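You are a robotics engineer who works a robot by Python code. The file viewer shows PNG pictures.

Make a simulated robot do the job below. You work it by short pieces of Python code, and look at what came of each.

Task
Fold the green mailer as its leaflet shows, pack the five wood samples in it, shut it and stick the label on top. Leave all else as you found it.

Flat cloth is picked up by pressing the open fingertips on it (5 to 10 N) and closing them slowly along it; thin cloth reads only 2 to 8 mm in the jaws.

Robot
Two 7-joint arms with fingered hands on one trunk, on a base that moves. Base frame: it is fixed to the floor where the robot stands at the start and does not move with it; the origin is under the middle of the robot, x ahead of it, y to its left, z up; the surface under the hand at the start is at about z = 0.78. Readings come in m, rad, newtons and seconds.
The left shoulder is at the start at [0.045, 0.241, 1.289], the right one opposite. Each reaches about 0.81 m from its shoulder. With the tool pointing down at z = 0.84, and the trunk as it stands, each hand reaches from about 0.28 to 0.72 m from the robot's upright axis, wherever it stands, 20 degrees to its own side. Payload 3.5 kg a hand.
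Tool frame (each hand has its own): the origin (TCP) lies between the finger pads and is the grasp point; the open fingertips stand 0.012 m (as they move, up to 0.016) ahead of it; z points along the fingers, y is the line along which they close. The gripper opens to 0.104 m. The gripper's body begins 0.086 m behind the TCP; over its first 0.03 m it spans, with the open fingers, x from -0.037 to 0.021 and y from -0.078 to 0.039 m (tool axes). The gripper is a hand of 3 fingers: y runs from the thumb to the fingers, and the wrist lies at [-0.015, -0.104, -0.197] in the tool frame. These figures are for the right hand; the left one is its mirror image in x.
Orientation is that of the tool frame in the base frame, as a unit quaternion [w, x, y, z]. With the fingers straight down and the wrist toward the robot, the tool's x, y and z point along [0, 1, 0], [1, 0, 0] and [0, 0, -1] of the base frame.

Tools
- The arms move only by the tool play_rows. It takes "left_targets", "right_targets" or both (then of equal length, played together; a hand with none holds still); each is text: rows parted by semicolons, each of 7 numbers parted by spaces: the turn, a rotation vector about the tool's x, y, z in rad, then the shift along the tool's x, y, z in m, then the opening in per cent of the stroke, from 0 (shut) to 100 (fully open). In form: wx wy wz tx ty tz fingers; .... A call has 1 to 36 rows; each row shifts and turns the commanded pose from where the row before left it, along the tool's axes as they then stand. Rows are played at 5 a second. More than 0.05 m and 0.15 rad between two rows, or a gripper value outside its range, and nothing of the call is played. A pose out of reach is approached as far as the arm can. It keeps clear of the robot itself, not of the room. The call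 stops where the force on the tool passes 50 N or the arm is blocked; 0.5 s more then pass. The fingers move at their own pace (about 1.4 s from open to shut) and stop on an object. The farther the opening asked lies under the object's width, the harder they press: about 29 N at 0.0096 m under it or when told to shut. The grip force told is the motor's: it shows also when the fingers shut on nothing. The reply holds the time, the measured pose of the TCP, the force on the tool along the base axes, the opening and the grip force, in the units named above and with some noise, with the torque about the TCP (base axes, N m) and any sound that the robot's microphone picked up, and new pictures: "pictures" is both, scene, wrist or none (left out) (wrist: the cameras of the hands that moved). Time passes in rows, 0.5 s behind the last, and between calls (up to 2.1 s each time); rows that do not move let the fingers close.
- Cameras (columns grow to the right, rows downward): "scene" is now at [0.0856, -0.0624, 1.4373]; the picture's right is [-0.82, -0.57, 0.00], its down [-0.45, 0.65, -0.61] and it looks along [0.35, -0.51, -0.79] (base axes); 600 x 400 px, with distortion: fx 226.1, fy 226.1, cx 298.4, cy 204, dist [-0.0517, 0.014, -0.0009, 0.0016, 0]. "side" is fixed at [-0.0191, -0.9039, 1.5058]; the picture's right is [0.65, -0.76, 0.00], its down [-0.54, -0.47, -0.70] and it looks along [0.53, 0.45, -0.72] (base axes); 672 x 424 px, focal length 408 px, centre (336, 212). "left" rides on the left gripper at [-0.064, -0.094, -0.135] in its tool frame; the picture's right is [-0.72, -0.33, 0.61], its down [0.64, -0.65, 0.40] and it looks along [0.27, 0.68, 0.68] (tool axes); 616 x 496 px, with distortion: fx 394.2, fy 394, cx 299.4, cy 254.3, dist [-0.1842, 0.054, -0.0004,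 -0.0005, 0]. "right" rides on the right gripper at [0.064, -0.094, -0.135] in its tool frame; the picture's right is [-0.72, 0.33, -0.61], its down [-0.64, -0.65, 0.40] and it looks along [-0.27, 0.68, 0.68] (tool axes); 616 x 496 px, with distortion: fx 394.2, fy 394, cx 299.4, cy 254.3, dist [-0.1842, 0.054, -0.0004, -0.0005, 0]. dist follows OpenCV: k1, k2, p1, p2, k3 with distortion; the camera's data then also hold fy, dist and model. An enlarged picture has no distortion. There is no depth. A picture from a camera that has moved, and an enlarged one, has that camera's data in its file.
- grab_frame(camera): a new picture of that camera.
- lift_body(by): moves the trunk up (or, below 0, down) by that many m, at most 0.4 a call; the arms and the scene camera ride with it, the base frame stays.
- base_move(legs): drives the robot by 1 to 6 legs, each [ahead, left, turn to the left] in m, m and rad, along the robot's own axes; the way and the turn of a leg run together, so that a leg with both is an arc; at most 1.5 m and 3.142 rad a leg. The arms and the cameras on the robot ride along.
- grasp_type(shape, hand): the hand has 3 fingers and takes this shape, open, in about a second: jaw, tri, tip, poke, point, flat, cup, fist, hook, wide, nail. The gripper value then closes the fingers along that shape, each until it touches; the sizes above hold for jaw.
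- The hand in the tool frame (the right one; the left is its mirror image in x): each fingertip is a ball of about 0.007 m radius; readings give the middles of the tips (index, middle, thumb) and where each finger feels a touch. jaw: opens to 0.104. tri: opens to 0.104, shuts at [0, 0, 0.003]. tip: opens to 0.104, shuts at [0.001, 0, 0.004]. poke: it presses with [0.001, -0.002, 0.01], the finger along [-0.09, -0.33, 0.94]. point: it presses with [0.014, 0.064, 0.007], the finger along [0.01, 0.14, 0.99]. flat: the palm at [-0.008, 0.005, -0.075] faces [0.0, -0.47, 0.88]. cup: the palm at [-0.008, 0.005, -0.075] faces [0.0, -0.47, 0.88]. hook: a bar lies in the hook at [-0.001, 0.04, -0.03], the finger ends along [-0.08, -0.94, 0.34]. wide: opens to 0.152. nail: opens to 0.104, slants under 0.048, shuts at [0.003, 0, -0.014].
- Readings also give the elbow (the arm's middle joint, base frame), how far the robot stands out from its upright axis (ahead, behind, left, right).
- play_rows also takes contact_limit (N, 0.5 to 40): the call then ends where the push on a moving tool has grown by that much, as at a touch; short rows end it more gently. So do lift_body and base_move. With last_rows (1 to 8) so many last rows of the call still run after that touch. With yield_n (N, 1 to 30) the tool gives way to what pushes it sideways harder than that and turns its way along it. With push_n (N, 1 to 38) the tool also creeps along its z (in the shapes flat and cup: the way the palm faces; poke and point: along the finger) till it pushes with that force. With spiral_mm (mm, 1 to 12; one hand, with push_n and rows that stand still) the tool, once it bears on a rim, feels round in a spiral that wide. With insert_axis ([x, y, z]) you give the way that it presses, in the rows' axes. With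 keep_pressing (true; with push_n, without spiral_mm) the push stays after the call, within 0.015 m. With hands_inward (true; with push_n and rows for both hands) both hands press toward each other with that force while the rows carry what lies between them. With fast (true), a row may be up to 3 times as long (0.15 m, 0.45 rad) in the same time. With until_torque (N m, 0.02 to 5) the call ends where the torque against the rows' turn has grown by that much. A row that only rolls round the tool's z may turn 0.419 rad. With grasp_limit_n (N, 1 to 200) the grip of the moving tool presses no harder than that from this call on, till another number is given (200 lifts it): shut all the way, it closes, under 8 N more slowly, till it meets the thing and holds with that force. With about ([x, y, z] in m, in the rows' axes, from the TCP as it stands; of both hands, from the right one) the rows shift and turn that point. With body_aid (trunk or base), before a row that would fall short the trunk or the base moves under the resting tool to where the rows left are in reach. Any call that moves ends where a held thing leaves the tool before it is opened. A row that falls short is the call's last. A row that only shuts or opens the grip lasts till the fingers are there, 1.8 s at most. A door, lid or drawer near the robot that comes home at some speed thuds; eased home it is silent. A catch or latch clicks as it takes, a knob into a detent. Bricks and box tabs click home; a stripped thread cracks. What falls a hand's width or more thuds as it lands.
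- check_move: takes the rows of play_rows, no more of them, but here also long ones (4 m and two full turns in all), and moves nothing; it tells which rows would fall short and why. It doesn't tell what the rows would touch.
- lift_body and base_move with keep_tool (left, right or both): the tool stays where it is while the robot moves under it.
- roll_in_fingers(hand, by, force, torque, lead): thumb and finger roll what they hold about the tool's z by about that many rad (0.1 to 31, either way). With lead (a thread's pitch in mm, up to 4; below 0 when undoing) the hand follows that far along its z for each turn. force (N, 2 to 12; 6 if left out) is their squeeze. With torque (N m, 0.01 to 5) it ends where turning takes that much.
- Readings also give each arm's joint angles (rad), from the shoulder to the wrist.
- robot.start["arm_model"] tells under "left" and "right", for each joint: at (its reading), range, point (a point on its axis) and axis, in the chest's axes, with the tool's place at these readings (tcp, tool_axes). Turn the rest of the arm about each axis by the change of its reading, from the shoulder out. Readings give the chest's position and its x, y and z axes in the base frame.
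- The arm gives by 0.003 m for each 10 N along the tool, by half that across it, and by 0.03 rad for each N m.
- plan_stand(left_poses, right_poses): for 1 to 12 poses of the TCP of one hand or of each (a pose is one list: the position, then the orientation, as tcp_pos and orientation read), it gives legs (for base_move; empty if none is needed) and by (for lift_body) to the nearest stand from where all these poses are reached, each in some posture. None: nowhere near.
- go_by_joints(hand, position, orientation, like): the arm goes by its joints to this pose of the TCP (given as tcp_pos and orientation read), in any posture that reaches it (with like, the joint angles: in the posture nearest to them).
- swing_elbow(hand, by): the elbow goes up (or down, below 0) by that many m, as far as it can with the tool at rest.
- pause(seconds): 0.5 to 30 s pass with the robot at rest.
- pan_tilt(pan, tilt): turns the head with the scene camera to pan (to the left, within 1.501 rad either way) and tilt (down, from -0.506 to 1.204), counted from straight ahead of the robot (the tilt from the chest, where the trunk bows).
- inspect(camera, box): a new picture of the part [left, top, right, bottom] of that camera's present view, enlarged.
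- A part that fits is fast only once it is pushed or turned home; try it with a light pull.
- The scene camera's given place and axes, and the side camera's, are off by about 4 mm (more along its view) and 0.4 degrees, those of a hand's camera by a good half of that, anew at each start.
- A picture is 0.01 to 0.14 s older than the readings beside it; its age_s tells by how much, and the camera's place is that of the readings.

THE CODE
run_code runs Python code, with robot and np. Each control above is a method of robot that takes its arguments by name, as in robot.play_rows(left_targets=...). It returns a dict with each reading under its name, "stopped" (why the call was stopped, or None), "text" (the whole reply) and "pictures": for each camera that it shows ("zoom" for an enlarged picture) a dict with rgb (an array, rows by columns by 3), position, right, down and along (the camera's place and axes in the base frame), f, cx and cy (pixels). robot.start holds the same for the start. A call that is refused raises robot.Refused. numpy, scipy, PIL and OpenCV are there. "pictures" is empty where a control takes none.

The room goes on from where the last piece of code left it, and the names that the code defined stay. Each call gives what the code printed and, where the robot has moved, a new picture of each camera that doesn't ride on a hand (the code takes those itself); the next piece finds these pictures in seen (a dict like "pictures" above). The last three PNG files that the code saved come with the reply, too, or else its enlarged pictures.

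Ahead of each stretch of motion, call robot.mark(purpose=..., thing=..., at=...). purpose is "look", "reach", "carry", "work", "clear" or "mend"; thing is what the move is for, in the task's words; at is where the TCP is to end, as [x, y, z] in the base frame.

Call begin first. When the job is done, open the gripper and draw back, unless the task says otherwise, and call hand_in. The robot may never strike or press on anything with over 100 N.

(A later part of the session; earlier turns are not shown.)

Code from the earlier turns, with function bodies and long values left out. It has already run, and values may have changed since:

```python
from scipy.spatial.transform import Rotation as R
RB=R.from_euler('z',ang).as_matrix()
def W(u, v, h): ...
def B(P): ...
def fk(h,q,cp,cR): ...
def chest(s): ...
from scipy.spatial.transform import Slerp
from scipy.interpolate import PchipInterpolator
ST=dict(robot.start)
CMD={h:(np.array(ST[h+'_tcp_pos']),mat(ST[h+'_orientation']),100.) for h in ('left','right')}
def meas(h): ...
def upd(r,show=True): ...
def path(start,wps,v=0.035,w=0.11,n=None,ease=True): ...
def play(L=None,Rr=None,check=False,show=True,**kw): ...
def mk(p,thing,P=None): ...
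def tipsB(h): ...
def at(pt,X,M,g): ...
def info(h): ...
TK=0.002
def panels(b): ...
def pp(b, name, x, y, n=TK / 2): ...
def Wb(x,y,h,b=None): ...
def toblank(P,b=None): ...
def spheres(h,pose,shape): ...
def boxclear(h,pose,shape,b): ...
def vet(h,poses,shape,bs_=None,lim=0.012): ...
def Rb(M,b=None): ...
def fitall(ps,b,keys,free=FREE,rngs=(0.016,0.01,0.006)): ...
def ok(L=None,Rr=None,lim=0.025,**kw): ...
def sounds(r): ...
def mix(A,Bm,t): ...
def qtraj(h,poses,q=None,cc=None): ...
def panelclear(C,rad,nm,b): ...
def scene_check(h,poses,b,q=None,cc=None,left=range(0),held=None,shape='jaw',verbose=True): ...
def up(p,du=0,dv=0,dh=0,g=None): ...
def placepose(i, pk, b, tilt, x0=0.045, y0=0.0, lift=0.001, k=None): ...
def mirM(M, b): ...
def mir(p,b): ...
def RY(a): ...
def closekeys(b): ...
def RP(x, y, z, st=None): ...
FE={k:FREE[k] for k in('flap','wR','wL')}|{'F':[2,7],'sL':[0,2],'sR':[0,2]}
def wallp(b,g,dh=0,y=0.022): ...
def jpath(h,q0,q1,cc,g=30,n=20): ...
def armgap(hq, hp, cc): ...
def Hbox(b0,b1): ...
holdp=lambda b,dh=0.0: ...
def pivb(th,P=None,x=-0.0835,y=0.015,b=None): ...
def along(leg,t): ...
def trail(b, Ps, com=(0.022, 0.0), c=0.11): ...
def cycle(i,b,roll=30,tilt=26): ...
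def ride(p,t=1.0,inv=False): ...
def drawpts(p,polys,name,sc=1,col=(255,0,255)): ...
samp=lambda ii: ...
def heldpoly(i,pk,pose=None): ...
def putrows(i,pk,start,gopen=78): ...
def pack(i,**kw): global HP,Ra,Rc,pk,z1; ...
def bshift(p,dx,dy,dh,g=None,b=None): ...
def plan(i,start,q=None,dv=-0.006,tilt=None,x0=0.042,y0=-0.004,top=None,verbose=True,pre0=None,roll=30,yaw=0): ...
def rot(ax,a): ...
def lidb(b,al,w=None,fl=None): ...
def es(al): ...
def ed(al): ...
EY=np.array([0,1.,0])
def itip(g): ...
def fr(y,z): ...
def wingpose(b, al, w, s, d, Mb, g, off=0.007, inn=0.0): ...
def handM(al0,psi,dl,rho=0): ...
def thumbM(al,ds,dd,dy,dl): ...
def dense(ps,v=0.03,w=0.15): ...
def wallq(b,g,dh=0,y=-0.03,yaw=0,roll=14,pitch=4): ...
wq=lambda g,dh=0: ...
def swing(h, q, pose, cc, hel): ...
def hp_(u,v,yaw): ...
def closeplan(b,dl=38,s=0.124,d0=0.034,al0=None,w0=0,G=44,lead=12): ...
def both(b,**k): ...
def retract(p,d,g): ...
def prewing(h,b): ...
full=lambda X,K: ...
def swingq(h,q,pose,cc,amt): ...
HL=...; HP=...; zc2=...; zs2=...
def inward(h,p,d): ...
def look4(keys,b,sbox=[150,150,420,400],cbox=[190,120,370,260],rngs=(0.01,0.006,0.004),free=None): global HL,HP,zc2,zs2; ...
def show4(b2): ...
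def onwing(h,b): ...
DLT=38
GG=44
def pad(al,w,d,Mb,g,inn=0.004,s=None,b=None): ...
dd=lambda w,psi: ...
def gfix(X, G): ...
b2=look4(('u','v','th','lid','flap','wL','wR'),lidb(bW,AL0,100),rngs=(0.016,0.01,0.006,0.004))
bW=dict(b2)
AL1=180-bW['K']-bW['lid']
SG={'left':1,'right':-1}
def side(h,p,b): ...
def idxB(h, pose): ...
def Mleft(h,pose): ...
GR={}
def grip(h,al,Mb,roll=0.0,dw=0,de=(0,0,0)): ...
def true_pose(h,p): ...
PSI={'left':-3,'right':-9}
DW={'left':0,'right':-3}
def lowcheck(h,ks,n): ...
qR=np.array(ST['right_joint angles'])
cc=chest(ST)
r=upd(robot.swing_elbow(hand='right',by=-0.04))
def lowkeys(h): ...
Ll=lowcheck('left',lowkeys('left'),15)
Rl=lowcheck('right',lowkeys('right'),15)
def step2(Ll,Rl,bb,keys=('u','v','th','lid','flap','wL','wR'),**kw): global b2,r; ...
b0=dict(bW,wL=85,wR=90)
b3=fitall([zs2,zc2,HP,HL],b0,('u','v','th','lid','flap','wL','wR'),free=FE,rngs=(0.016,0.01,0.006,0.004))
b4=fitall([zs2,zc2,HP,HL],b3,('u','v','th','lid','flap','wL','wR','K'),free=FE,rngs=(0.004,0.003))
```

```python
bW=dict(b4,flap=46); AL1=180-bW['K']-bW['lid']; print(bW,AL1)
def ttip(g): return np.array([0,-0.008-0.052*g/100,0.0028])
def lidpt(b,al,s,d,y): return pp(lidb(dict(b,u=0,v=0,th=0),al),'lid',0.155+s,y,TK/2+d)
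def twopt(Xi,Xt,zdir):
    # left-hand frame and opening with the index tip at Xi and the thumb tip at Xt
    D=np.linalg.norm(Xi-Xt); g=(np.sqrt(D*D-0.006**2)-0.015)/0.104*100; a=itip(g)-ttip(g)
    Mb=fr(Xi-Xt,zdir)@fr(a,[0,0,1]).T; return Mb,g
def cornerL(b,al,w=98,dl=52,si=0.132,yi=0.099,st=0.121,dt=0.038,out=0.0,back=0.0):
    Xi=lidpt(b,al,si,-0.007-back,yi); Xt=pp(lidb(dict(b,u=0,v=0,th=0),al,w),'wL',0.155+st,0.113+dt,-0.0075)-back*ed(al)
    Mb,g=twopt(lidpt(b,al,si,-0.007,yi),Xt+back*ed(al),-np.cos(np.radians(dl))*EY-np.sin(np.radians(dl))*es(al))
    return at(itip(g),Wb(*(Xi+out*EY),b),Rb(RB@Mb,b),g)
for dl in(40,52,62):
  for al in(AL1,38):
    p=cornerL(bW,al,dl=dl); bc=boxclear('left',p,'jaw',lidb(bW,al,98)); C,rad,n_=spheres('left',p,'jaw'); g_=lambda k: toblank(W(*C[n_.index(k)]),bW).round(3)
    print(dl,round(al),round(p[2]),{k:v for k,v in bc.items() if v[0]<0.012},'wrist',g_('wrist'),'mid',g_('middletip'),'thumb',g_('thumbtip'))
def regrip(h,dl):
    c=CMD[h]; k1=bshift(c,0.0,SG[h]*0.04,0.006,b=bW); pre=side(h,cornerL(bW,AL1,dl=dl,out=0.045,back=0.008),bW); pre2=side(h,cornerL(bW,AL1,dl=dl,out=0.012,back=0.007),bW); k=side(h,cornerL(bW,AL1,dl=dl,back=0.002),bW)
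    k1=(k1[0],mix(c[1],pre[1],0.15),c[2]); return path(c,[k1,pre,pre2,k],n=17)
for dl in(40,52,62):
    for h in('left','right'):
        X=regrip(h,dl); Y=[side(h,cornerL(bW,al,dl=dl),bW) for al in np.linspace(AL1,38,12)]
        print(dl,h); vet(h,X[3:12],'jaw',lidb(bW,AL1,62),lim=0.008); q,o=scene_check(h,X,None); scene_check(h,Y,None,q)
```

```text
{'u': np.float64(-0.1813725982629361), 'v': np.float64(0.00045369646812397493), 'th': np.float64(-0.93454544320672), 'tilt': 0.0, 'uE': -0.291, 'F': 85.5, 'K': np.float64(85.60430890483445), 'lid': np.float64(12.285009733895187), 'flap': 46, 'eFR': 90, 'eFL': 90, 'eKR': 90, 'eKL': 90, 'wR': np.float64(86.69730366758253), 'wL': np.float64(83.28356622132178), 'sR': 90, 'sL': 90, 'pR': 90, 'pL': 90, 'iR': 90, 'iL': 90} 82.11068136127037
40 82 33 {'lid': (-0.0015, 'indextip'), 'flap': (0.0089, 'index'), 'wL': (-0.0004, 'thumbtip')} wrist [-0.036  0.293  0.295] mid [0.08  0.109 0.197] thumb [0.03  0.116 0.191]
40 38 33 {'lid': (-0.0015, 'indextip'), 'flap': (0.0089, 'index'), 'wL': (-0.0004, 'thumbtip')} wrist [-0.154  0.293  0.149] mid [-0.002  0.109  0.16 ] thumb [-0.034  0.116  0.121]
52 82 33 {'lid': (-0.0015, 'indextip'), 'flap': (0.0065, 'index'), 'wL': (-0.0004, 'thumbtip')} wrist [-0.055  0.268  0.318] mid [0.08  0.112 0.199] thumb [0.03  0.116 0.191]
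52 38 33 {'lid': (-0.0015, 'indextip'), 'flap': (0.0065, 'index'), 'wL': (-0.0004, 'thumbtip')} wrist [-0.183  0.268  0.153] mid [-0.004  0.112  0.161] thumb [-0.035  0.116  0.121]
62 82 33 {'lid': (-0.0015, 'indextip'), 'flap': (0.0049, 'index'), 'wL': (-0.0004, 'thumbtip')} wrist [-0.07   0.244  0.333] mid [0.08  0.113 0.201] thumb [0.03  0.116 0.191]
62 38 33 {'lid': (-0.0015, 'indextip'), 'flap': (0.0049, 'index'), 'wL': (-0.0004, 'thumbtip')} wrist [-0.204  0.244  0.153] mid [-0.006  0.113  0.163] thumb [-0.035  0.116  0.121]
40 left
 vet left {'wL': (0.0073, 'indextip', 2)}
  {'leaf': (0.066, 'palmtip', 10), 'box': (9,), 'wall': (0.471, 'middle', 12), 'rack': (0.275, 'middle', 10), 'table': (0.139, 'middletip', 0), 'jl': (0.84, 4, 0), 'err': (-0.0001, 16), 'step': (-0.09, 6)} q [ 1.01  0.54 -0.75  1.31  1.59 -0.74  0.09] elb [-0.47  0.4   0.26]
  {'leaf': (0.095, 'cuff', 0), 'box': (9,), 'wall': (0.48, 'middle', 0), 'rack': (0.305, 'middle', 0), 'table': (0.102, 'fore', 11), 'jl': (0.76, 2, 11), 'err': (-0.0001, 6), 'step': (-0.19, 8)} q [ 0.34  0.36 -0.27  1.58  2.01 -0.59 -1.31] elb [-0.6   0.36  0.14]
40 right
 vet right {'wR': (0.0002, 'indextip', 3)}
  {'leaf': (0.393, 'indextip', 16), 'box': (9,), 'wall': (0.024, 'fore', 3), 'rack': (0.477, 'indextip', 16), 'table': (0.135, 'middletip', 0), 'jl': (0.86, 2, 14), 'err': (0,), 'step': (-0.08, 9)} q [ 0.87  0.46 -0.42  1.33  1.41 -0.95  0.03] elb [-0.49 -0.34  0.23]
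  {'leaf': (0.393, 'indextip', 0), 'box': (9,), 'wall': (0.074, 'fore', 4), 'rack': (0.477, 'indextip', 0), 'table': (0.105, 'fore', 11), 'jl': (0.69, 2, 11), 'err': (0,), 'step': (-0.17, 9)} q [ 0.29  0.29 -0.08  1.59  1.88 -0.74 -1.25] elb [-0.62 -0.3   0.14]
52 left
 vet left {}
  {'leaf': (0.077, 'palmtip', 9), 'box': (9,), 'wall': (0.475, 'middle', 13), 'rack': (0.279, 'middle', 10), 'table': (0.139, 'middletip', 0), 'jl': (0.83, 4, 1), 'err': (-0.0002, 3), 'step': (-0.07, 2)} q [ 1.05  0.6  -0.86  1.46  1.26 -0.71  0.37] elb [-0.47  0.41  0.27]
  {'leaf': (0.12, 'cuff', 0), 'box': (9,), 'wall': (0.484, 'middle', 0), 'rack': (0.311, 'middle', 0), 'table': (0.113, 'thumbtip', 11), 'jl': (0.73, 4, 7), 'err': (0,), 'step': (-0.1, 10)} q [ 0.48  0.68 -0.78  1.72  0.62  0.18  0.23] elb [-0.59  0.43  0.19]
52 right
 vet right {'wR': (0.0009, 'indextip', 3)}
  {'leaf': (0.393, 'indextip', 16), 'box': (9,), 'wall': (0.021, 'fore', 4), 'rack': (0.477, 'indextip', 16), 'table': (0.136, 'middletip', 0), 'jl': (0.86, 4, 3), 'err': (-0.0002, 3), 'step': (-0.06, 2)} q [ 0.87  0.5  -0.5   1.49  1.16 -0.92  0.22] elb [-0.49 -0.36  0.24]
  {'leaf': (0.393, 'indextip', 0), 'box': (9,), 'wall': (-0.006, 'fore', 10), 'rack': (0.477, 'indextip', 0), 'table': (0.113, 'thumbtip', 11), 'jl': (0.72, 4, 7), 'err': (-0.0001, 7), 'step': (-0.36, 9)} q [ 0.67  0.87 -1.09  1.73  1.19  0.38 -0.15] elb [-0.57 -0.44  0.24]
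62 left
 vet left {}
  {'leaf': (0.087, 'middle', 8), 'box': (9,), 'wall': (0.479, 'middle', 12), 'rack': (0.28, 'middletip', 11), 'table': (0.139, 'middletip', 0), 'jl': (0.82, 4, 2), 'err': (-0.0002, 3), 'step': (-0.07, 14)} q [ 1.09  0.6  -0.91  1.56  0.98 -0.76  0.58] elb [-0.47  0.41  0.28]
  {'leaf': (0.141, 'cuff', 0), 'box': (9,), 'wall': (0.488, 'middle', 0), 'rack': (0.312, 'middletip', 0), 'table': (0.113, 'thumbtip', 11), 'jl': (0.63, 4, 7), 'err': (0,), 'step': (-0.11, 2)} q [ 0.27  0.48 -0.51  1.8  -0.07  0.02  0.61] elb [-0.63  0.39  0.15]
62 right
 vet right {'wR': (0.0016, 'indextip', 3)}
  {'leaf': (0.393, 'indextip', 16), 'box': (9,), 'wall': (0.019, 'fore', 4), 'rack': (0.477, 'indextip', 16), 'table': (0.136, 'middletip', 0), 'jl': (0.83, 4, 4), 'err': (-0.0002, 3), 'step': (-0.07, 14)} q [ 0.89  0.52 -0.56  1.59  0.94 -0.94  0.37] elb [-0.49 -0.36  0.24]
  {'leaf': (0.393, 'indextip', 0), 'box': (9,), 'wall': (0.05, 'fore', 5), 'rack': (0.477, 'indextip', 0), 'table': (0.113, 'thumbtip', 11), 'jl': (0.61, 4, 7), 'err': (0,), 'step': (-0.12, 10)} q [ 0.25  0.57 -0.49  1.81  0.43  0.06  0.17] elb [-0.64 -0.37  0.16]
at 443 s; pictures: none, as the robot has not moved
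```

```python
DC=40
def byidx(h,X,Mb,g): return side(h,at(itip(g),Wb(*X,bW),Rb(RB@Mb,bW),g),bW)
def regrip(h):
    c=CMD[h]; M0=Mleft(h,c); k=cornerL(bW,AL1,dl=DC,back=0.002); M1=Mleft('left',k); g=k[2]
    x0=idxB(h,c)
    k1=byidx(h,(x0[0]-0.001,0.157,x0[2]+0.010),rot([0,0,1],14)@mix(M0,M1,0.2),42)
    k2=byidx(h,(0.040,0.160,0.200),rot([0,0,1],14)@mix(M0,M1,0.6),38)
    pre=side(h,cornerL(bW,AL1,dl=DC,out=0.030,back=0.008),bW); pre=(pre[0],pre[1],g)
    return path(c,[k1,k2,pre,side(h,k,bW)],n=18)
def lower(h,a0=None,a1=30,n=16,b=None):
    b=b or bW; a0=a0 or AL1; ks=[]
    for al in np.linspace(a0,a1,7)[1:]:
        t=(AL1-al)/(AL1-30); p=cornerL(b,al,w=np.interp(al,[30,48,90],[93,98,98]),dl=DC,si=0.132-0.003*t,st=np.interp(al,[30,48,82],[0.135,0.125,0.121]),dt=np.interp(al,[30,48,82],[0.0365,0.0375,0.038]))
        ks.append(side(h,at(itip(GC),p[0]+p[1]@itip(p[2]),p[1],GC),b))
    return ks
GC=float(cornerL(bW,AL1,dl=DC)[2]); print(GC)
RG={}
for h in('left','right'):
    X=regrip(h); RG[h]=X; Y=path(X[-1],lower(h),n=18)
    print(h); vet(h,X[4:14],'jaw',lidb(bW,AL1,62),lim=0.008); vet(h,X[:15],'jaw',lidb(bW,AL1,80),lim=0.008); q,o=scene_check(h,X,None); scene_check(h,Y,None,q); vet(h,[Y[-1]],'jaw',lidb(bW,30,93))
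print(ok(RG['left'],RG['right']))
```

```text
33.434478689202926
left
 vet left {'wL': (0.0068, 'indextip', 2)}
 vet left {'wL': (0.001, 'index', 0)}
  {'leaf': (0.076, 'palmtip', 12), 'box': (9,), 'wall': (0.472, 'middle', 14), 'rack': (0.281, 'middle', 12), 'table': (0.138, 'middletip', 0), 'jl': (0.63, 4, 4), 'err': (-0.0001, 0), 'step': (-0.17, 10)} q [ 1.05  0.58 -0.84  1.31  1.65 -0.69  0.08] elb [-0.47  0.41  0.27]
  {'leaf': (0.094, 'cuff', 0), 'box': (9,), 'wall': (0.48, 'middle', 0), 'rack': (0.305, 'middle', 0), 'table': (0.104, 'thumbtip', 17), 'jl': (0.78, 4, 16), 'err': (-0.0002, 1), 'step': (-0.11, 12)} q [ 0.47  0.67 -0.64  1.73  1.74 -0.28 -0.71] elb [-0.58  0.43  0.19]
 vet left {'lid': (-0.0016, 'indextip', 0), 'wL': (0.0002, 'middletip', 0)}
right
 vet right {'wR': (0.0057, 'thumbtip', 7)}
 vet right {'wR': (-0.0021, 'index', 0)}
  {'leaf': (0.393, 'indextip', 17), 'box': (9,), 'wall': (0.01, 'fore', 5), 'rack': (0.477, 'indextip', 17), 'table': (0.135, 'middletip', 0), 'jl': (0.67, 4, 5), 'err': (-0.0001, 0), 'step': (-0.12, 10)} q [ 0.88  0.48 -0.46  1.33  1.44 -0.92  0.04] elb [-0.49 -0.35  0.24]
  {'leaf': (0.393, 'indextip', 0), 'box': (9,), 'wall': (0.062, 'fore', 8), 'rack': (0.477, 'indextip', 0), 'table': (0.104, 'thumbtip', 17), 'jl': (0.77, 4, 16), 'err': (-0.0001, 1), 'step': (-0.08, 12)} q [ 0.3   0.51 -0.29  1.74  1.6  -0.54 -0.74] elb [-0.62 -0.36  0.16]
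 vet right {'lid': (-0.0016, 'indextip', 0), 'wR': (0.0002, 'middletip', 0)}
left sim err 0.000 leaf (0.073, 'palm', 12) wall (0.478, 'palm', 14) table (0.215, 'wrist', 0) jlim (0.63, 4, 4) elbow [-0.47  0.41  0.27] q [ 1.05  0.58 -0.84  1.31  1.65 -0.69  0.08]
right sim err 0.000 leaf (0.404, 'tcp', 17) wall (0.006, 'upper', 5) table (0.208, 'wrist', 0) jlim (0.67, 4, 5) elbow [-0.49 -0.35  0.24] q [ 0.88  0.48 -0.46  1.33  1.44 -0.92  0.04]
18 rows: every row is in reach NOT GOOD
False
at 443 s; pictures: scene, side
```

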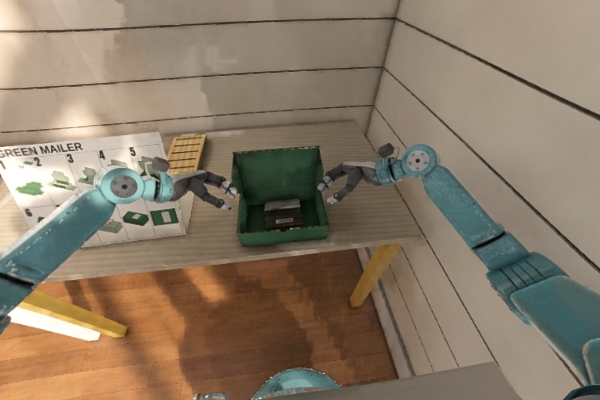

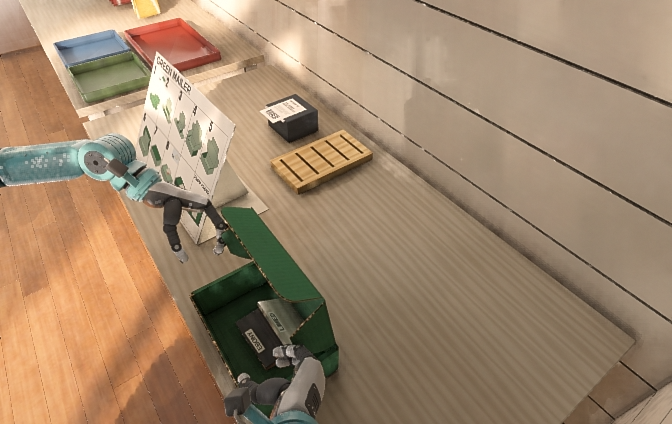

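```python
mk('mend','green mailer',RG['right'][-1][0]); r=upd(robot.swing_elbow(hand='right',by=-0.05)); print(ST['right_joint angles'])
q,o=scene_check('right',RG['right'],None); scene_check('right',path(RG['right'][-1],lower('right'),n=18),None,q)
step2(RG['left'],RG['right'],lidb(bW,AL1,98)); info('left'); info('right')
```

```text
t 444.4 stopped: None
left B [-0.2154  0.1286  0.1654] F [0.2 0.5 0.1] w 0.0451 gf 0.1 elb [-0.51  0.46  0.27]
right B [-0.2265 -0.1155  0.16  ] F [-0.8 -0.7 -0.8] w 0.0461 gf 0.0 elb [-0.53 -0.31  0.17]
[0.613, 0.295, -0.073, 1.623, 1.082, -1.485, 0.576]
  {'leaf': (0.393, 'indextip', 17), 'box': (9,), 'wall': (0.105, 'fore', 6), 'rack': (0.477, 'indextip', 17), 'table': (0.135, 'middletip', 0), 'jl': (0.53, 6, 0), 'err': (0,), 'step': (-0.1, 11)} q [ 0.81  0.25 -0.1   1.33  1.16 -1.18 -0.04] elb [-0.49 -0.29  0.21]
  {'leaf': (0.393, 'indextip', 0), 'box': (9,), 'wall': (0.135, 'fore', 2), 'rack': (0.477, 'indextip', 0), 'table': (0.104, 'thumbtip', 17), 'jl': (0.61, 2, 13), 'err': (-0.0001, 1), 'step': (-0.07, 12)} q [ 0.26  0.21  0.01  1.74  1.37 -0.87 -0.77] elb [-0.63 -0.28  0.13]
left sim err 0.000 leaf (0.073, 'palm', 12) wall (0.478, 'palm', 14) table (0.215, 'wrist', 0) jlim (0.63, 4, 4) elbow [-0.47  0.41  0.27] q [ 1.05  0.58 -0.84  1.31  1.65 -0.69  0.08]
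right sim err 0.000 leaf (0.404, 'tcp', 17) wall (0.101, 'upper', 6) table (0.198, 'fore', 0) jlim (0.53, 6, 0) elbow [-0.49 -0.29  0.21] q [ 0.81  0.25 -0.1   1.33  1.16 -1.18 -0.04]
18 rows: every row is in reach 
t 449.0 stopped: None
left B [-0.1205  0.1134  0.1994] F [1.4 5.1 0.7] w 0.0342 gf 0.0 elb [-0.47  0.4   0.27]
right B [-0.1265 -0.1132  0.1982] F [-2.  -2.9 -0.9] w 0.0351 gf 0.0 elb [-0.49 -0.29  0.21]
>> ['left_mean force: [2.29, 3.96, -0.06]', 'left_touch: [[-0.0104, 0.0265, 0.0129], -, -]', 'right_mean force: [-1.84, -3.36, -0.43]', 'right_touch: [-, -, [0.0005, -0.0198, 0.0051]]', "left joints allow a turn about the tool's z of: [0.873, -2.094]", "right joints allow a turn about the tool's z of: [2.094, -0.873]"]
[]
{'u': -0.1747, 'v': -0.0118, 'th': -7.3797, 'lid': 15.8254, 'flap': 43.7973, 'wL': 80.2612, 'wR': 138.2373} n 72 rms mm 1.02
left [[0.1326, -0.0004, -0.0063], [0.1208, 0.0004, -0.018], [0.1258, 0.0513, -0.0105]] [-0.0037 -0.0022  0.001 ]
right [[0.1273, 0.0112, 0.0391], [0.1153, 0.0009, 0.0356], [0.1184, 0.0238, -0.01]] [-0.0014  0.0012  0.0022]
alpha 78.6
tips [[-0.0996, 0.0997, 0.2071], [-0.0946, 0.1108, 0.1957], [-0.1454, 0.1186, 0.1905]] tool [[-0.0058, 0.0251, 0.0044], [0.0108, 0.0237, 0.004], [-0.0002, -0.0268, 0.0027]] T [-0.07 -0.04  0.14]
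tips [[-0.1054, -0.1007, 0.2057], [-0.1002, -0.1114, 0.1948], [-0.1504, -0.1183, 0.1881]] tool [[0.0054, 0.0248, 0.0042], [-0.0107, 0.0241, 0.0037], [-0.0014, -0.0262, 0.0031]] T [-0.02 -0.01  0.06]
at 449 s; pictures: scene, side, a.png, b.png, c.png
```

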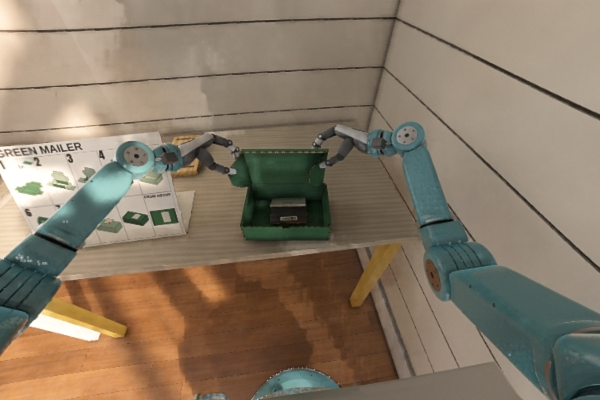

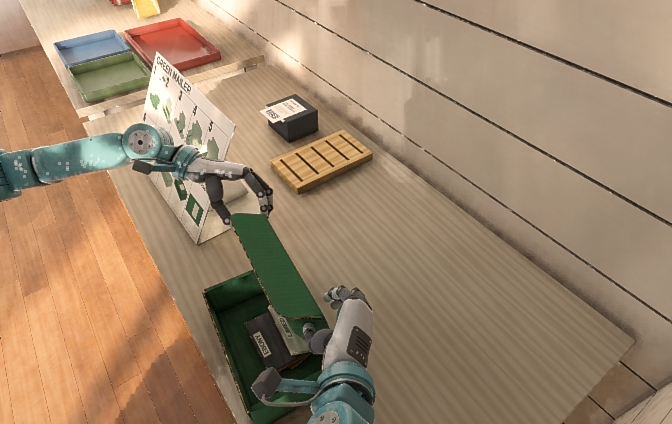

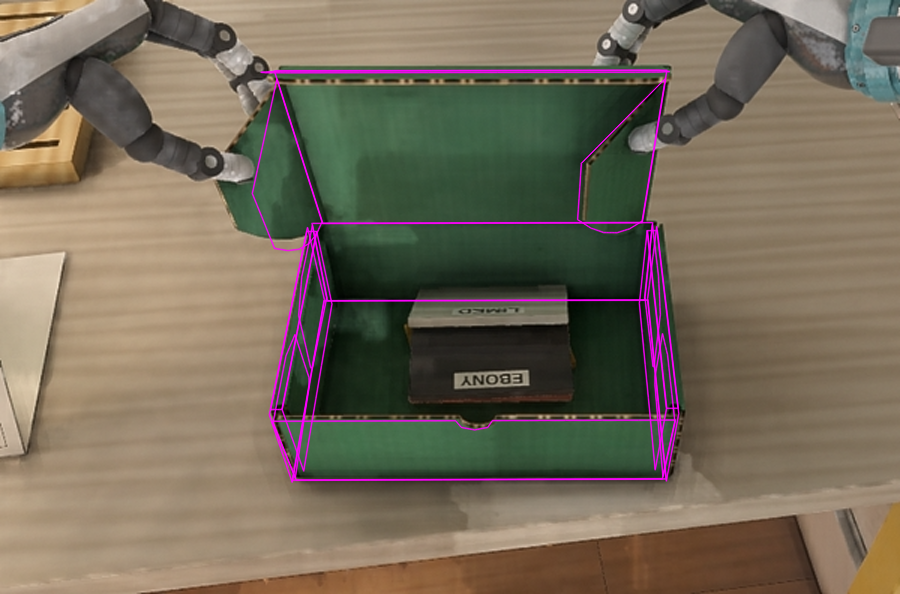

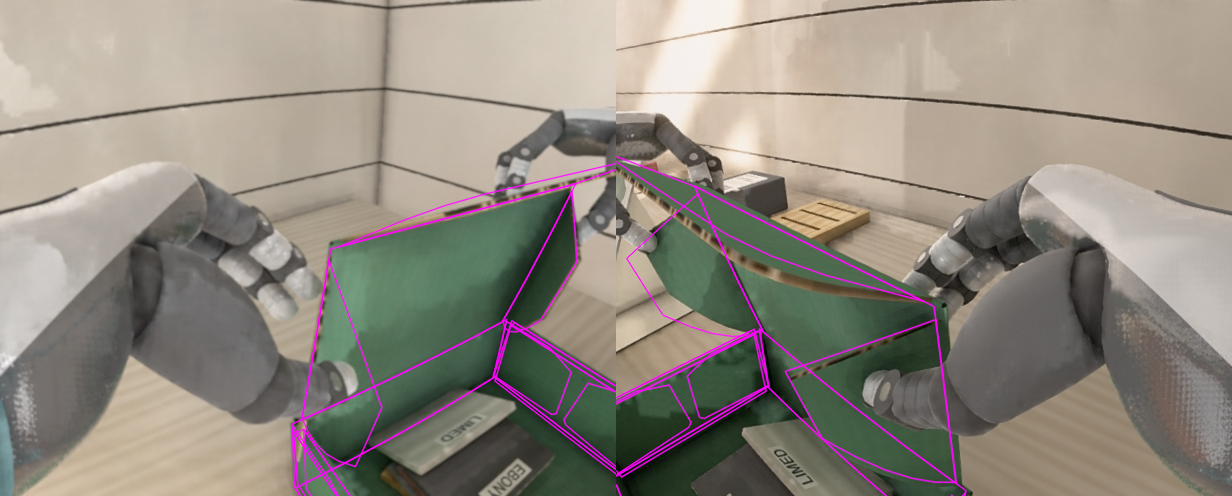

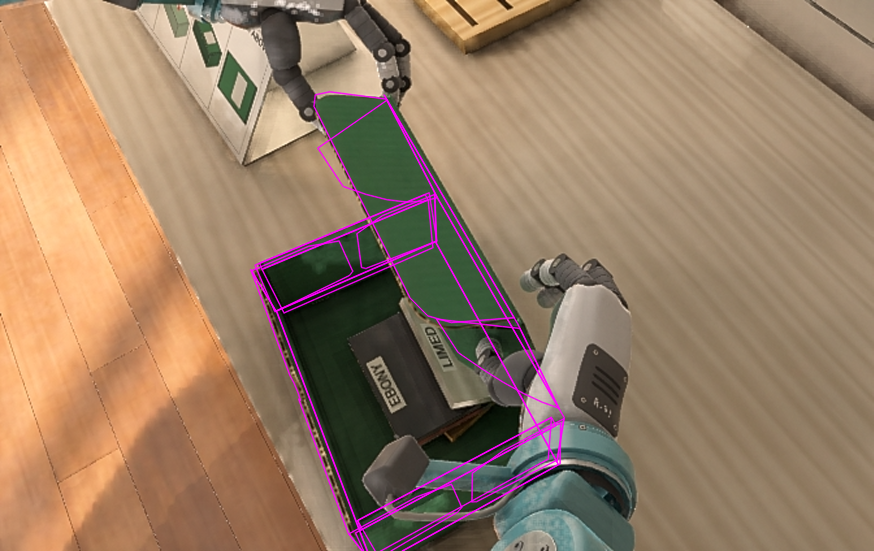

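```python
b3=fitall([zs2,zc2,HP,HL],dict(b2,wL=55,wR=138,v=-0.014),('u','v','th','lid','flap','wL','wR'),free=FE,rngs=(0.012,0.008,0.005,0.004))
b4=fitall([zs2,zc2,HP,HL],b3,('u','v','th','lid','flap','wL','wR','K'),free=FE,rngs=(0.004,0.003))
show4(b4)
for h in('left','right'):
    print(h,'on wing',onwing(h,b4).tolist()); H=np.linalg.inv(panels(b4)['lid'][0]); print('   on lid',[((H@np.r_[t,1])[:3]-[0.155,0,0]).round(4).tolist() for t in tipsB(h)])
```

```text
{'u': -0.175, 'v': -0.0153, 'th': -7.4719, 'lid': 14.9617, 'flap': 47.7125, 'wL': 52.4966, 'wR': 137.963} n 118 rms mm 0.59
{'u': -0.1749, 'v': -0.0151, 'th': -7.3345, 'lid': 16.5111, 'flap': 47.0997, 'wL': 52.5777, 'wR': 137.1129, 'K': 84.5908} n 109 rms mm 0.58
left on wing [[0.133, 0.0068, -0.007], [0.1212, 0.0128, -0.017], [0.126, 0.0544, 0.0133]]
   on lid [[0.133, 0.1234, 0.0016], [0.1212, 0.1351, 0.0003], [0.126, 0.1363, 0.0517]]
right on wing [[0.1278, 0.0144, 0.0398], [0.1159, 0.0042, 0.0362], [0.1187, 0.028, -0.0089]]
   on lid [[0.1278, -0.0761, -0.0176], [0.1159, -0.086, -0.0219], [0.1187, -0.0993, 0.0273]]
at 449 s; pictures: a.png, b.png, c.png
```

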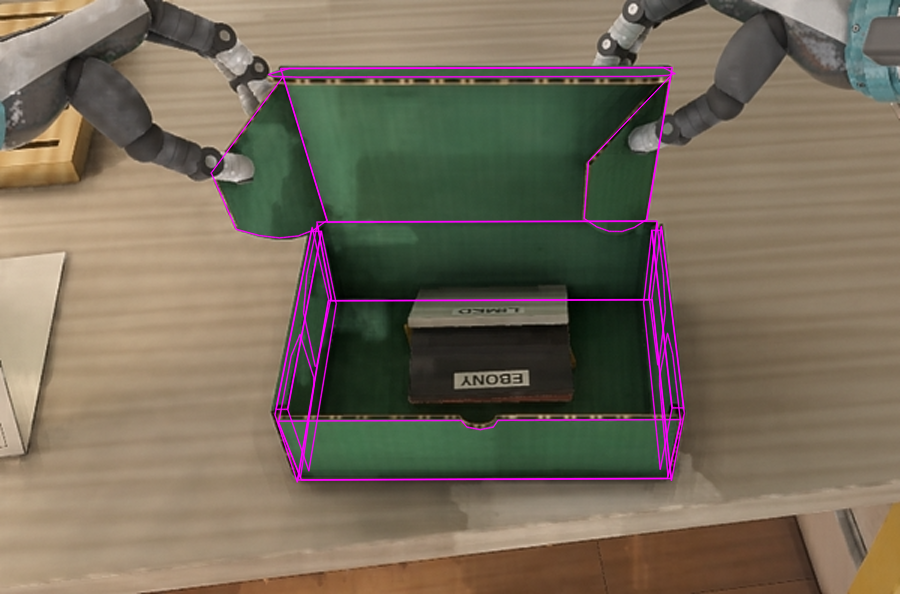

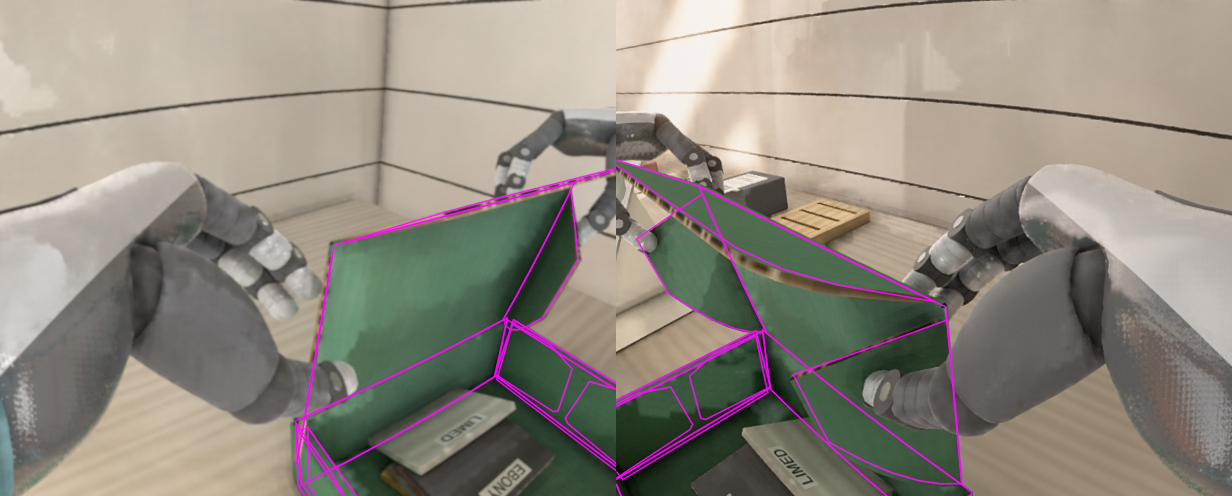

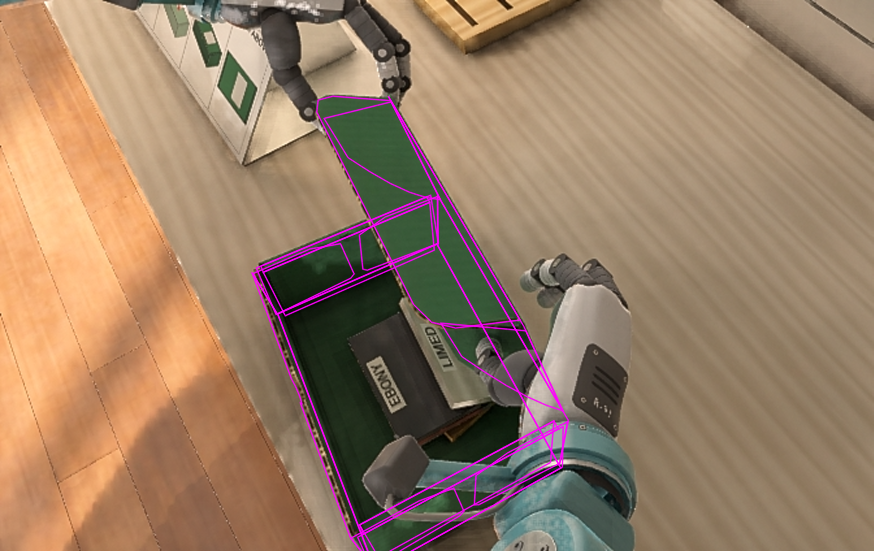

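```python
bW=dict(b4); AL1=180-bW['K']-bW['lid']; print(AL1)
CP={'left':dict(w=98,dt=0.046,st=0.117,si=0.131,yi=0.098),'right':dict(w=106,dt=0.034,st=0.121,si=0.131,yi=0.094)}
def cpose(h,al,w=None,b=None,ds=0,off=0.0,lag=0.0,back=0.0):
    # corner grip at lid angle al; with w, the same hand shifted so that the thumb lies on the wing at that angle
    b=b or bW; c=dict(CP[h]); p=cornerL(b,al,dl=DC,**c); g=p[2]
    if lag:
        Mb=rot(EY,lag)@R.from_euler('z',-b['th'],degrees=True).as_matrix()@RB.T@p[1]; p=at(itip(g),p[0]+p[1]@itip(g),Rb(RB@Mb,b),g)
    f=lambda w_,o: pp(lidb(dict(b,u=0,v=0,th=0),al,w_),'wL',0.155+c['st'],0.113+c['dt'],-0.0075-o)
    d=(f(w,off)-f(c['w'],0) if w is not None else 0)+ds*es(al)-back*ed(al)
    return side(h,(p[0]+Wb(*d,b)-Wb(0,0,0,b),p[1],g),b)
c=CMD['left']; tgt=cpose('left',AL1,52.5,off=0.008); print(tgt[2],cpose('right',AL1)[2])
def lshift(h,p,ds,dd,dy): v=ds*es(AL1)+dd*ed(AL1)+dy*SG[h]*EY; return (p[0]+Wb(*v,bW)-Wb(0,0,0,bW),p[1],p[2])
k0=lshift('left',c,0,0,0.005); k1=lshift('left',c,0.022,0,0.009); k2=cpose('left',AL1,52.5,off=0.010,ds=0.028)
Lm=path(c,[k0],n=4)+path(k0,[k1,k2,tgt],n=12)
Rm=path(CMD['right'],[cpose('right',AL1,82,back=0.002)],n=7)
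for i,p in enumerate(Lm):
    C,rad,nm=spheres('left',p,'jaw'); m=np.array([n_.startswith('thumb') for n_ in nm]); print(i,panelclear(C[m],rad[m],[n_ for n_ in nm if n_.startswith('thumb')],bW),panelclear(C[~m],rad[~m],[n_ for n_ in nm if not n_.startswith('thumb')],bW))
vet('right',Rm[-1:],'jaw',dict(bW,wR=82),lim=0.02); scene_check('left',Lm,None); scene_check('right',Rm,None); print(ok(Lm,Rm))
```

```text
78.89811592855375
41.12192749828096 30.130256466945827
0 (0.002, 'wL', 'thumb') (-0.004, 'wL', 'indextip')
1 (0.001, 'wL', 'thumb') (-0.003, 'wL', 'indextip')
2 (0.001, 'wL', 'thumb') (-0.001, 'wL', 'indextip')
3 (0.0, 'wL', 'thumb') (-0.001, 'wL', 'indextip')
4 (0.002, 'wL', 'thumb') (-0.001, 'wL', 'indextip')
5 (0.006, 'wL', 'thumbtip') (0.0, 'wL', 'indextip')
6 (0.012, 'wL', 'thumbtip') (0.007, 'wL', 'indextip')
7 (0.015, 'wL', 'thumbtip') (0.01, 'lid', 'indextip')
8 (0.012, 'wL', 'thumbtip') (0.012, 'lid', 'indextip')
9 (0.011, 'wL', 'thumbtip') (0.019, 'lid', 'indextip')
10 (0.013, 'wL', 'thumbtip') (0.027, 'lid', 'indextip')
11 (0.014, 'wL', 'thumbtip') (0.03, 'lid', 'indextip')
12 (0.011, 'wL', 'thumbtip') (0.03, 'lid', 'indextip')
13 (0.009, 'wL', 'thumbtip') (0.029, 'lid', 'indextip')
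14 (0.008, 'wL', 'thumbtip') (0.028, 'lid', 'indextip')
15 (0.008, 'wL', 'thumbtip') (0.028, 'lid', 'indextip')
 vet right {'lid': (0.003, 'indextip', 0), 'flap': (0.0147, 'index', 0), 'wR': (-0.0001, 'thumbtip', 0)}
  {'leaf': (0.052, 'cuff', 15), 'box': (9,), 'wall': (0.445, 'middle', 13), 'rack': (0.282, 'middle', 15), 'table': (0.179, 'thumbtip', 15), 'jl': (0.84, 2, 14), 'err': (-0.0001, 5), 'step': (-0.11, 9)} q [ 1.09  0.44 -0.7   0.99  1.84 -0.85 -0.35] elb [-0.45  0.37  0.27]
  {'leaf': (0.395, 'indextip', 0), 'box': (9,), 'wall': (0.123, 'fore', 6), 'rack': (0.478, 'indextip', 0), 'table': (0.182, 'thumbtip', 3), 'jl': (0.65, 2, 0), 'err': (-0.0001, 1), 'step': (-0.03, 2)} q [ 0.72  0.29 -0.05  1.47  1.12 -1.15 -0.  ] elb [-0.51 -0.31  0.19]
left sim err 0.000 leaf (0.047, 'wrist', 15) wall (0.452, 'palm', 14) table (0.217, 'fore', 15) jlim (0.84, 2, 14) elbow [-0.45  0.37  0.27] q [ 1.09  0.44 -0.7   0.99  1.84 -0.85 -0.35]
right sim err 0.000 leaf (0.406, 'tcp', 0) wall (0.119, 'upper', 6) table (0.197, 'fore', 2) jlim (0.65, 2, 0) elbow [-0.51 -0.31  0.19] q [ 0.72  0.29 -0.05  1.47  1.12 -1.15 -0.  ]
16 rows: every row is in reach 
True
at 449 s; pictures: scene, side
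```

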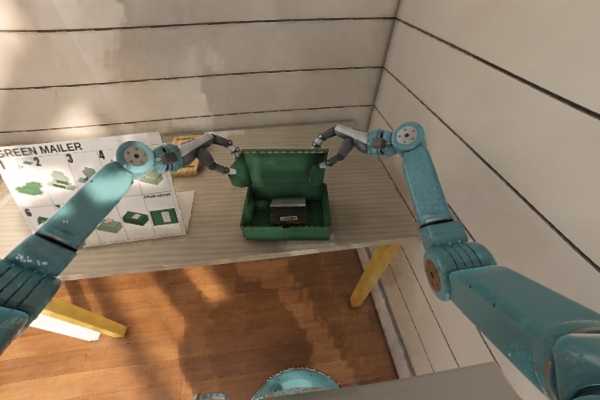

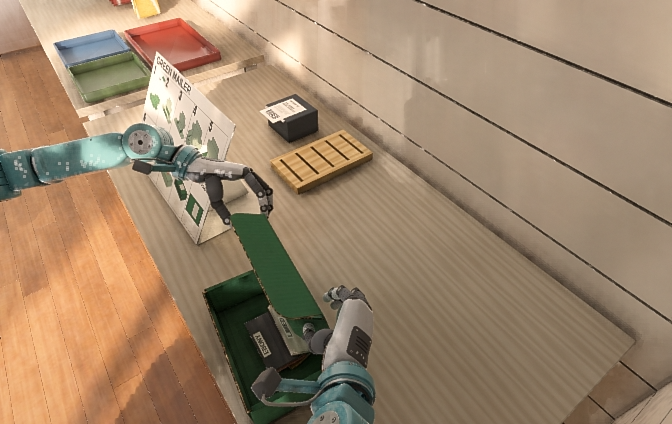

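```python
k0=lshift('left',c,0.002,0.002,0.004); k1=lshift('left',c,0.023,0.001,0.009)
Lm=path(c,[k0],n=4)+path(k0,[k1,k2,tgt],n=12)
mk('mend','green mailer',Lm[-1][0]); step2(Lm,Rm,dict(bW,wR=84)); info('left'); info('right')
```

```text
left sim err 0.000 leaf (0.047, 'wrist', 15) wall (0.452, 'palm', 14) table (0.217, 'fore', 15) jlim (0.84, 2, 14) elbow [-0.45  0.37  0.27] q [ 1.09  0.44 -0.7   0.99  1.84 -0.85 -0.35]
right sim err 0.000 leaf (0.406, 'tcp', 0) wall (0.119, 'upper', 6) table (0.197, 'fore', 2) jlim (0.65, 2, 0) elbow [-0.51 -0.31  0.19] q [ 0.72  0.29 -0.05  1.47  1.12 -1.15 -0.  ]
16 rows: every row is in reach 
t 453.0 stopped: None
left B [-0.0918  0.1253  0.1973] F [-0.1 -0.3  0.4] w 0.042 gf 0.1 elb [-0.44  0.37  0.27]
right B [-0.1369 -0.1447  0.1986] F [ 0.2 -0.3  0.4] w 0.0327 gf 0.0 elb [-0.51 -0.31  0.19]
>> ['left_mean force: [0.05, -0.12, 0.13]', 'right_mean force: [-0.36, -0.22, -0.3]', 'right_touch: [-, -, [0.0034, -0.0273, 0.0117]]', "left joints allow a turn about the tool's z of: [0.349, -1.92]", "right joints allow a turn about the tool's z of: [2.443, -1.047]"]
[]
{'u': -0.1764, 'v': -0.0139, 'th': -4.364, 'lid': 16.8639, 'flap': 45.6166, 'wL': 51.3189, 'wR': 80.4147} n 89 rms mm 0.58
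left [[0.1274, -0.0176, -0.0353], [0.1141, -0.0149, -0.0471], [0.1135, 0.0365, -0.018]] [-0.0003 -0.0001  0.0014]
right [[0.131, -0.0086, -0.0023], [0.1196, -0.0103, -0.0145], [0.1217, 0.0381, -0.011]] [0.0004 0.0024 0.0003]
alpha 78.5
tips [[-0.0702, 0.1088, 0.2088], [-0.0616, 0.119, 0.1968], [-0.1177, 0.1328, 0.1846]] tool [[-0.0065, 0.0285, 0.0043], [0.0114, 0.0283, 0.0043], [0.0001, -0.0296, 0.0034]] T [ 0.    0.   -0.01]
tips [[-0.1163, -0.1336, 0.2068], [-0.1113, -0.1458, 0.1964], [-0.1593, -0.1467, 0.1889]] tool [[0.0058, 0.0237, 0.0043], [-0.011, 0.023, 0.0033], [0.0, -0.0243, 0.003]] T [-0.03 -0.01  0.01]
at 453 s; pictures: scene, side, a.png, b.png, c.png
```

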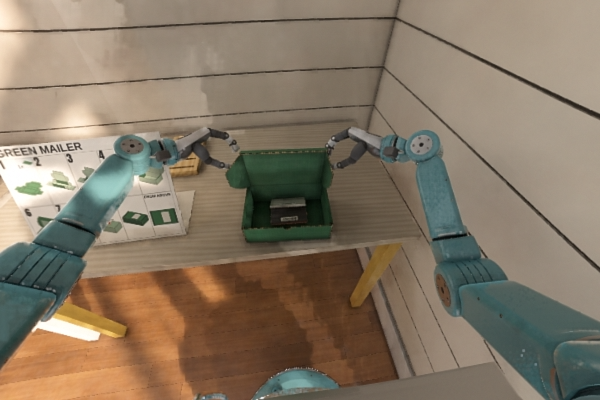

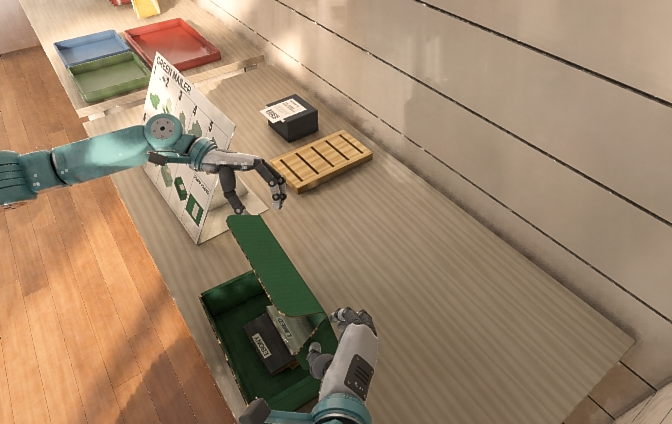

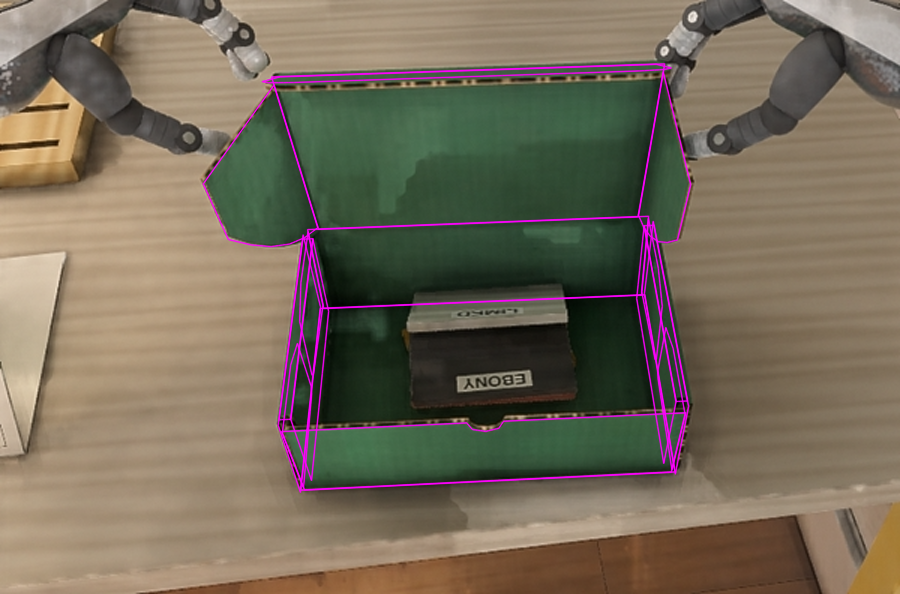

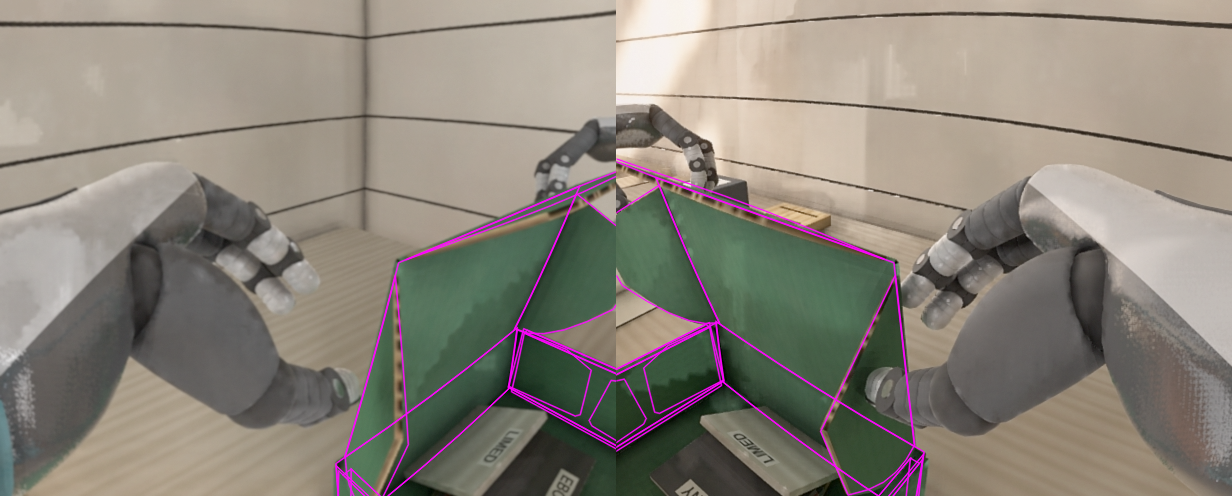

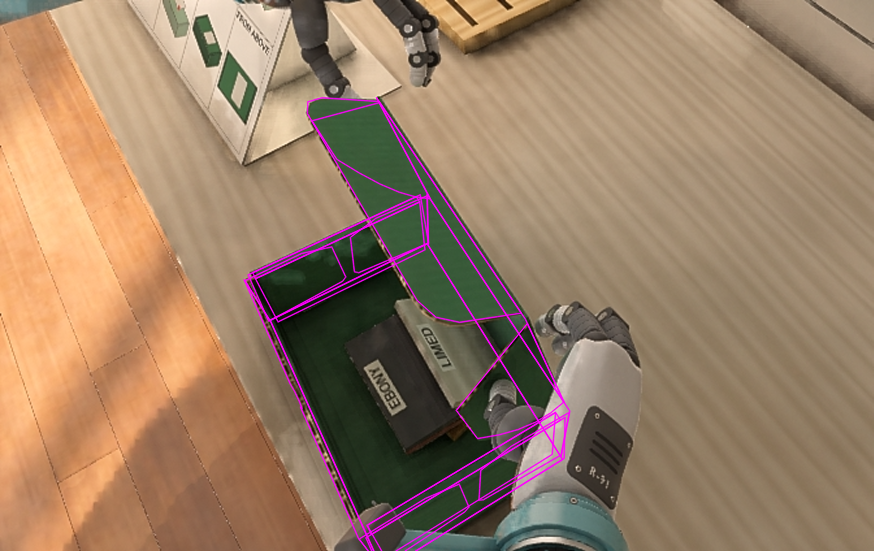

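```python
bW=dict(b2); AL1=180-bW['K']-bW['lid']
Lk=[cpose('left',AL1,53,off=0.002),cpose('left',AL1,68,off=0.001),cpose('left',AL1,84,back=0.002),cpose('left',AL1,98,back=0.002)]
Rk=[cpose('right',AL1,80,off=0.002,back=0.004),cpose('right',AL1,85,off=0.001,back=0.004),cpose('right',AL1,96,back=0.004),cpose('right',AL1,106,back=0.002)]
def timed(start,ks,rows):
    # smooth path through the keys, reaching each at the given row
    K=[start]+list(ks); t=np.r_[0,rows]; fp=PchipInterpolator(np.r_[-1,t,t[-1]+1],np.array([K[0][0]]+[k[0] for k in K]+[K[-1][0]])); sl=Slerp(t,R.from_matrix(np.array([k[1] for k in K])))
    return [(fp(i),sl(i).as_matrix(),float(np.interp(i,t,[k[2] for k in K]))) for i in range(1,int(t[-1])+1)]
Li=timed(CMD['left'],Lk,[3,6,9,12]); Ri=timed(CMD['right'],Rk,[3,6,9,12])
for h,X in(('left',Li),('right',Ri)):
    w=(9,)
    for p in X:
        C,rad,nm=spheres(h,p,'jaw'); m=np.array([not n_.startswith('thumb') for n_ in nm]); w=min(w,panelclear(C[m],rad[m],[n_ for n_ in nm if not n_.startswith('thumb')],dict(bW,wL=98,wR=106)))
    print(h,w)
mk('work','green mailer',Ri[-1][0]); step2(Li,Ri,dict(bW,wL=96,wR=104))
def onlid(h,b):
    H=np.linalg.inv(panels(b)['lid'][0]); return np.array([((H@np.r_[t,1])[:3]-[0.155,0,0])*[1,SG[h],1] for t in tipsB(h)]).round(4)
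for h in SG: print(h,'lid (s,y,d)',onlid(h,b2).tolist())
```

```text
left (0.0, 'lid', 'indextip')
right (0.0, 'lid', 'indextip')
left sim err 0.000 leaf (0.051, 'wrist', 0) wall (0.456, 'palm', 0) table (0.209, 'fore', 9) jlim (0.86, 2, 0) elbow [-0.47  0.39  0.25] q [ 0.99  0.52 -0.78  1.3   1.68 -0.65 -0.06]
right sim err 0.000 leaf (0.417, 'tcp', 11) wall (0.119, 'upper', 0) table (0.195, 'fore', 10) jlim (0.67, 2, 8) elbow [-0.5 -0.3  0.2] q [ 0.75  0.26 -0.08  1.42  1.14 -1.15 -0.05]
12 rows: every row is in reach 
t 456.2 stopped: None
left B [-0.1209  0.094   0.1951] F [ 0.1  1.  -0.5] w 0.0431 gf 0.0 elb [-0.47  0.39  0.26]
right B [-0.1335 -0.1251  0.1969] F [ 0.4 -1.3 -1.5] w 0.0298 gf 0.0 elb [-0.5 -0.3  0.2]
>> ['left_mean force: [0.5, 1.47, -0.3]', 'left_touch: [-, -, [-0.0029, -0.0332, 0.0117]]', 'right_mean force: [-0.24, -2.05, -0.02]', 'right_touch: [-, -, [0.003, -0.0197, 0.0083]]', "left joints allow a turn about the tool's z of: [0.698, 0.0]", "right joints allow a turn about the tool's z of: [2.443, -1.047]"]
[]
{'u': -0.1763, 'v': -0.0141, 'th': -4.3108, 'lid': 17.8758, 'flap': 44.2178, 'wL': 97.31, 'wR': 104.3931} n 94 rms mm 0.57
left [[0.1304, -0.011, 0.0172], [0.1172, -0.0169, 0.0067], [0.1169, 0.0406, -0.0076]] [-0.0017 -0.001  -0.0002]
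right [[0.129, -0.0068, 0.0225], [0.1175, -0.0138, 0.0124], [0.1195, 0.0299, -0.0047]] [-0.0001  0.0007  0.0013]
alpha 77.5
left lid (s,y,d) [[0.1304, 0.0984, -0.0119], [0.1172, 0.1095, -0.0165], [0.1169, 0.1163, 0.0423]]
right lid (s,y,d) [[0.129, 0.0938, -0.011], [0.1175, 0.1054, -0.0152], [0.1195, 0.111, 0.0314]]
at 456 s; pictures: scene, side, a.png, b.png, c.png
```

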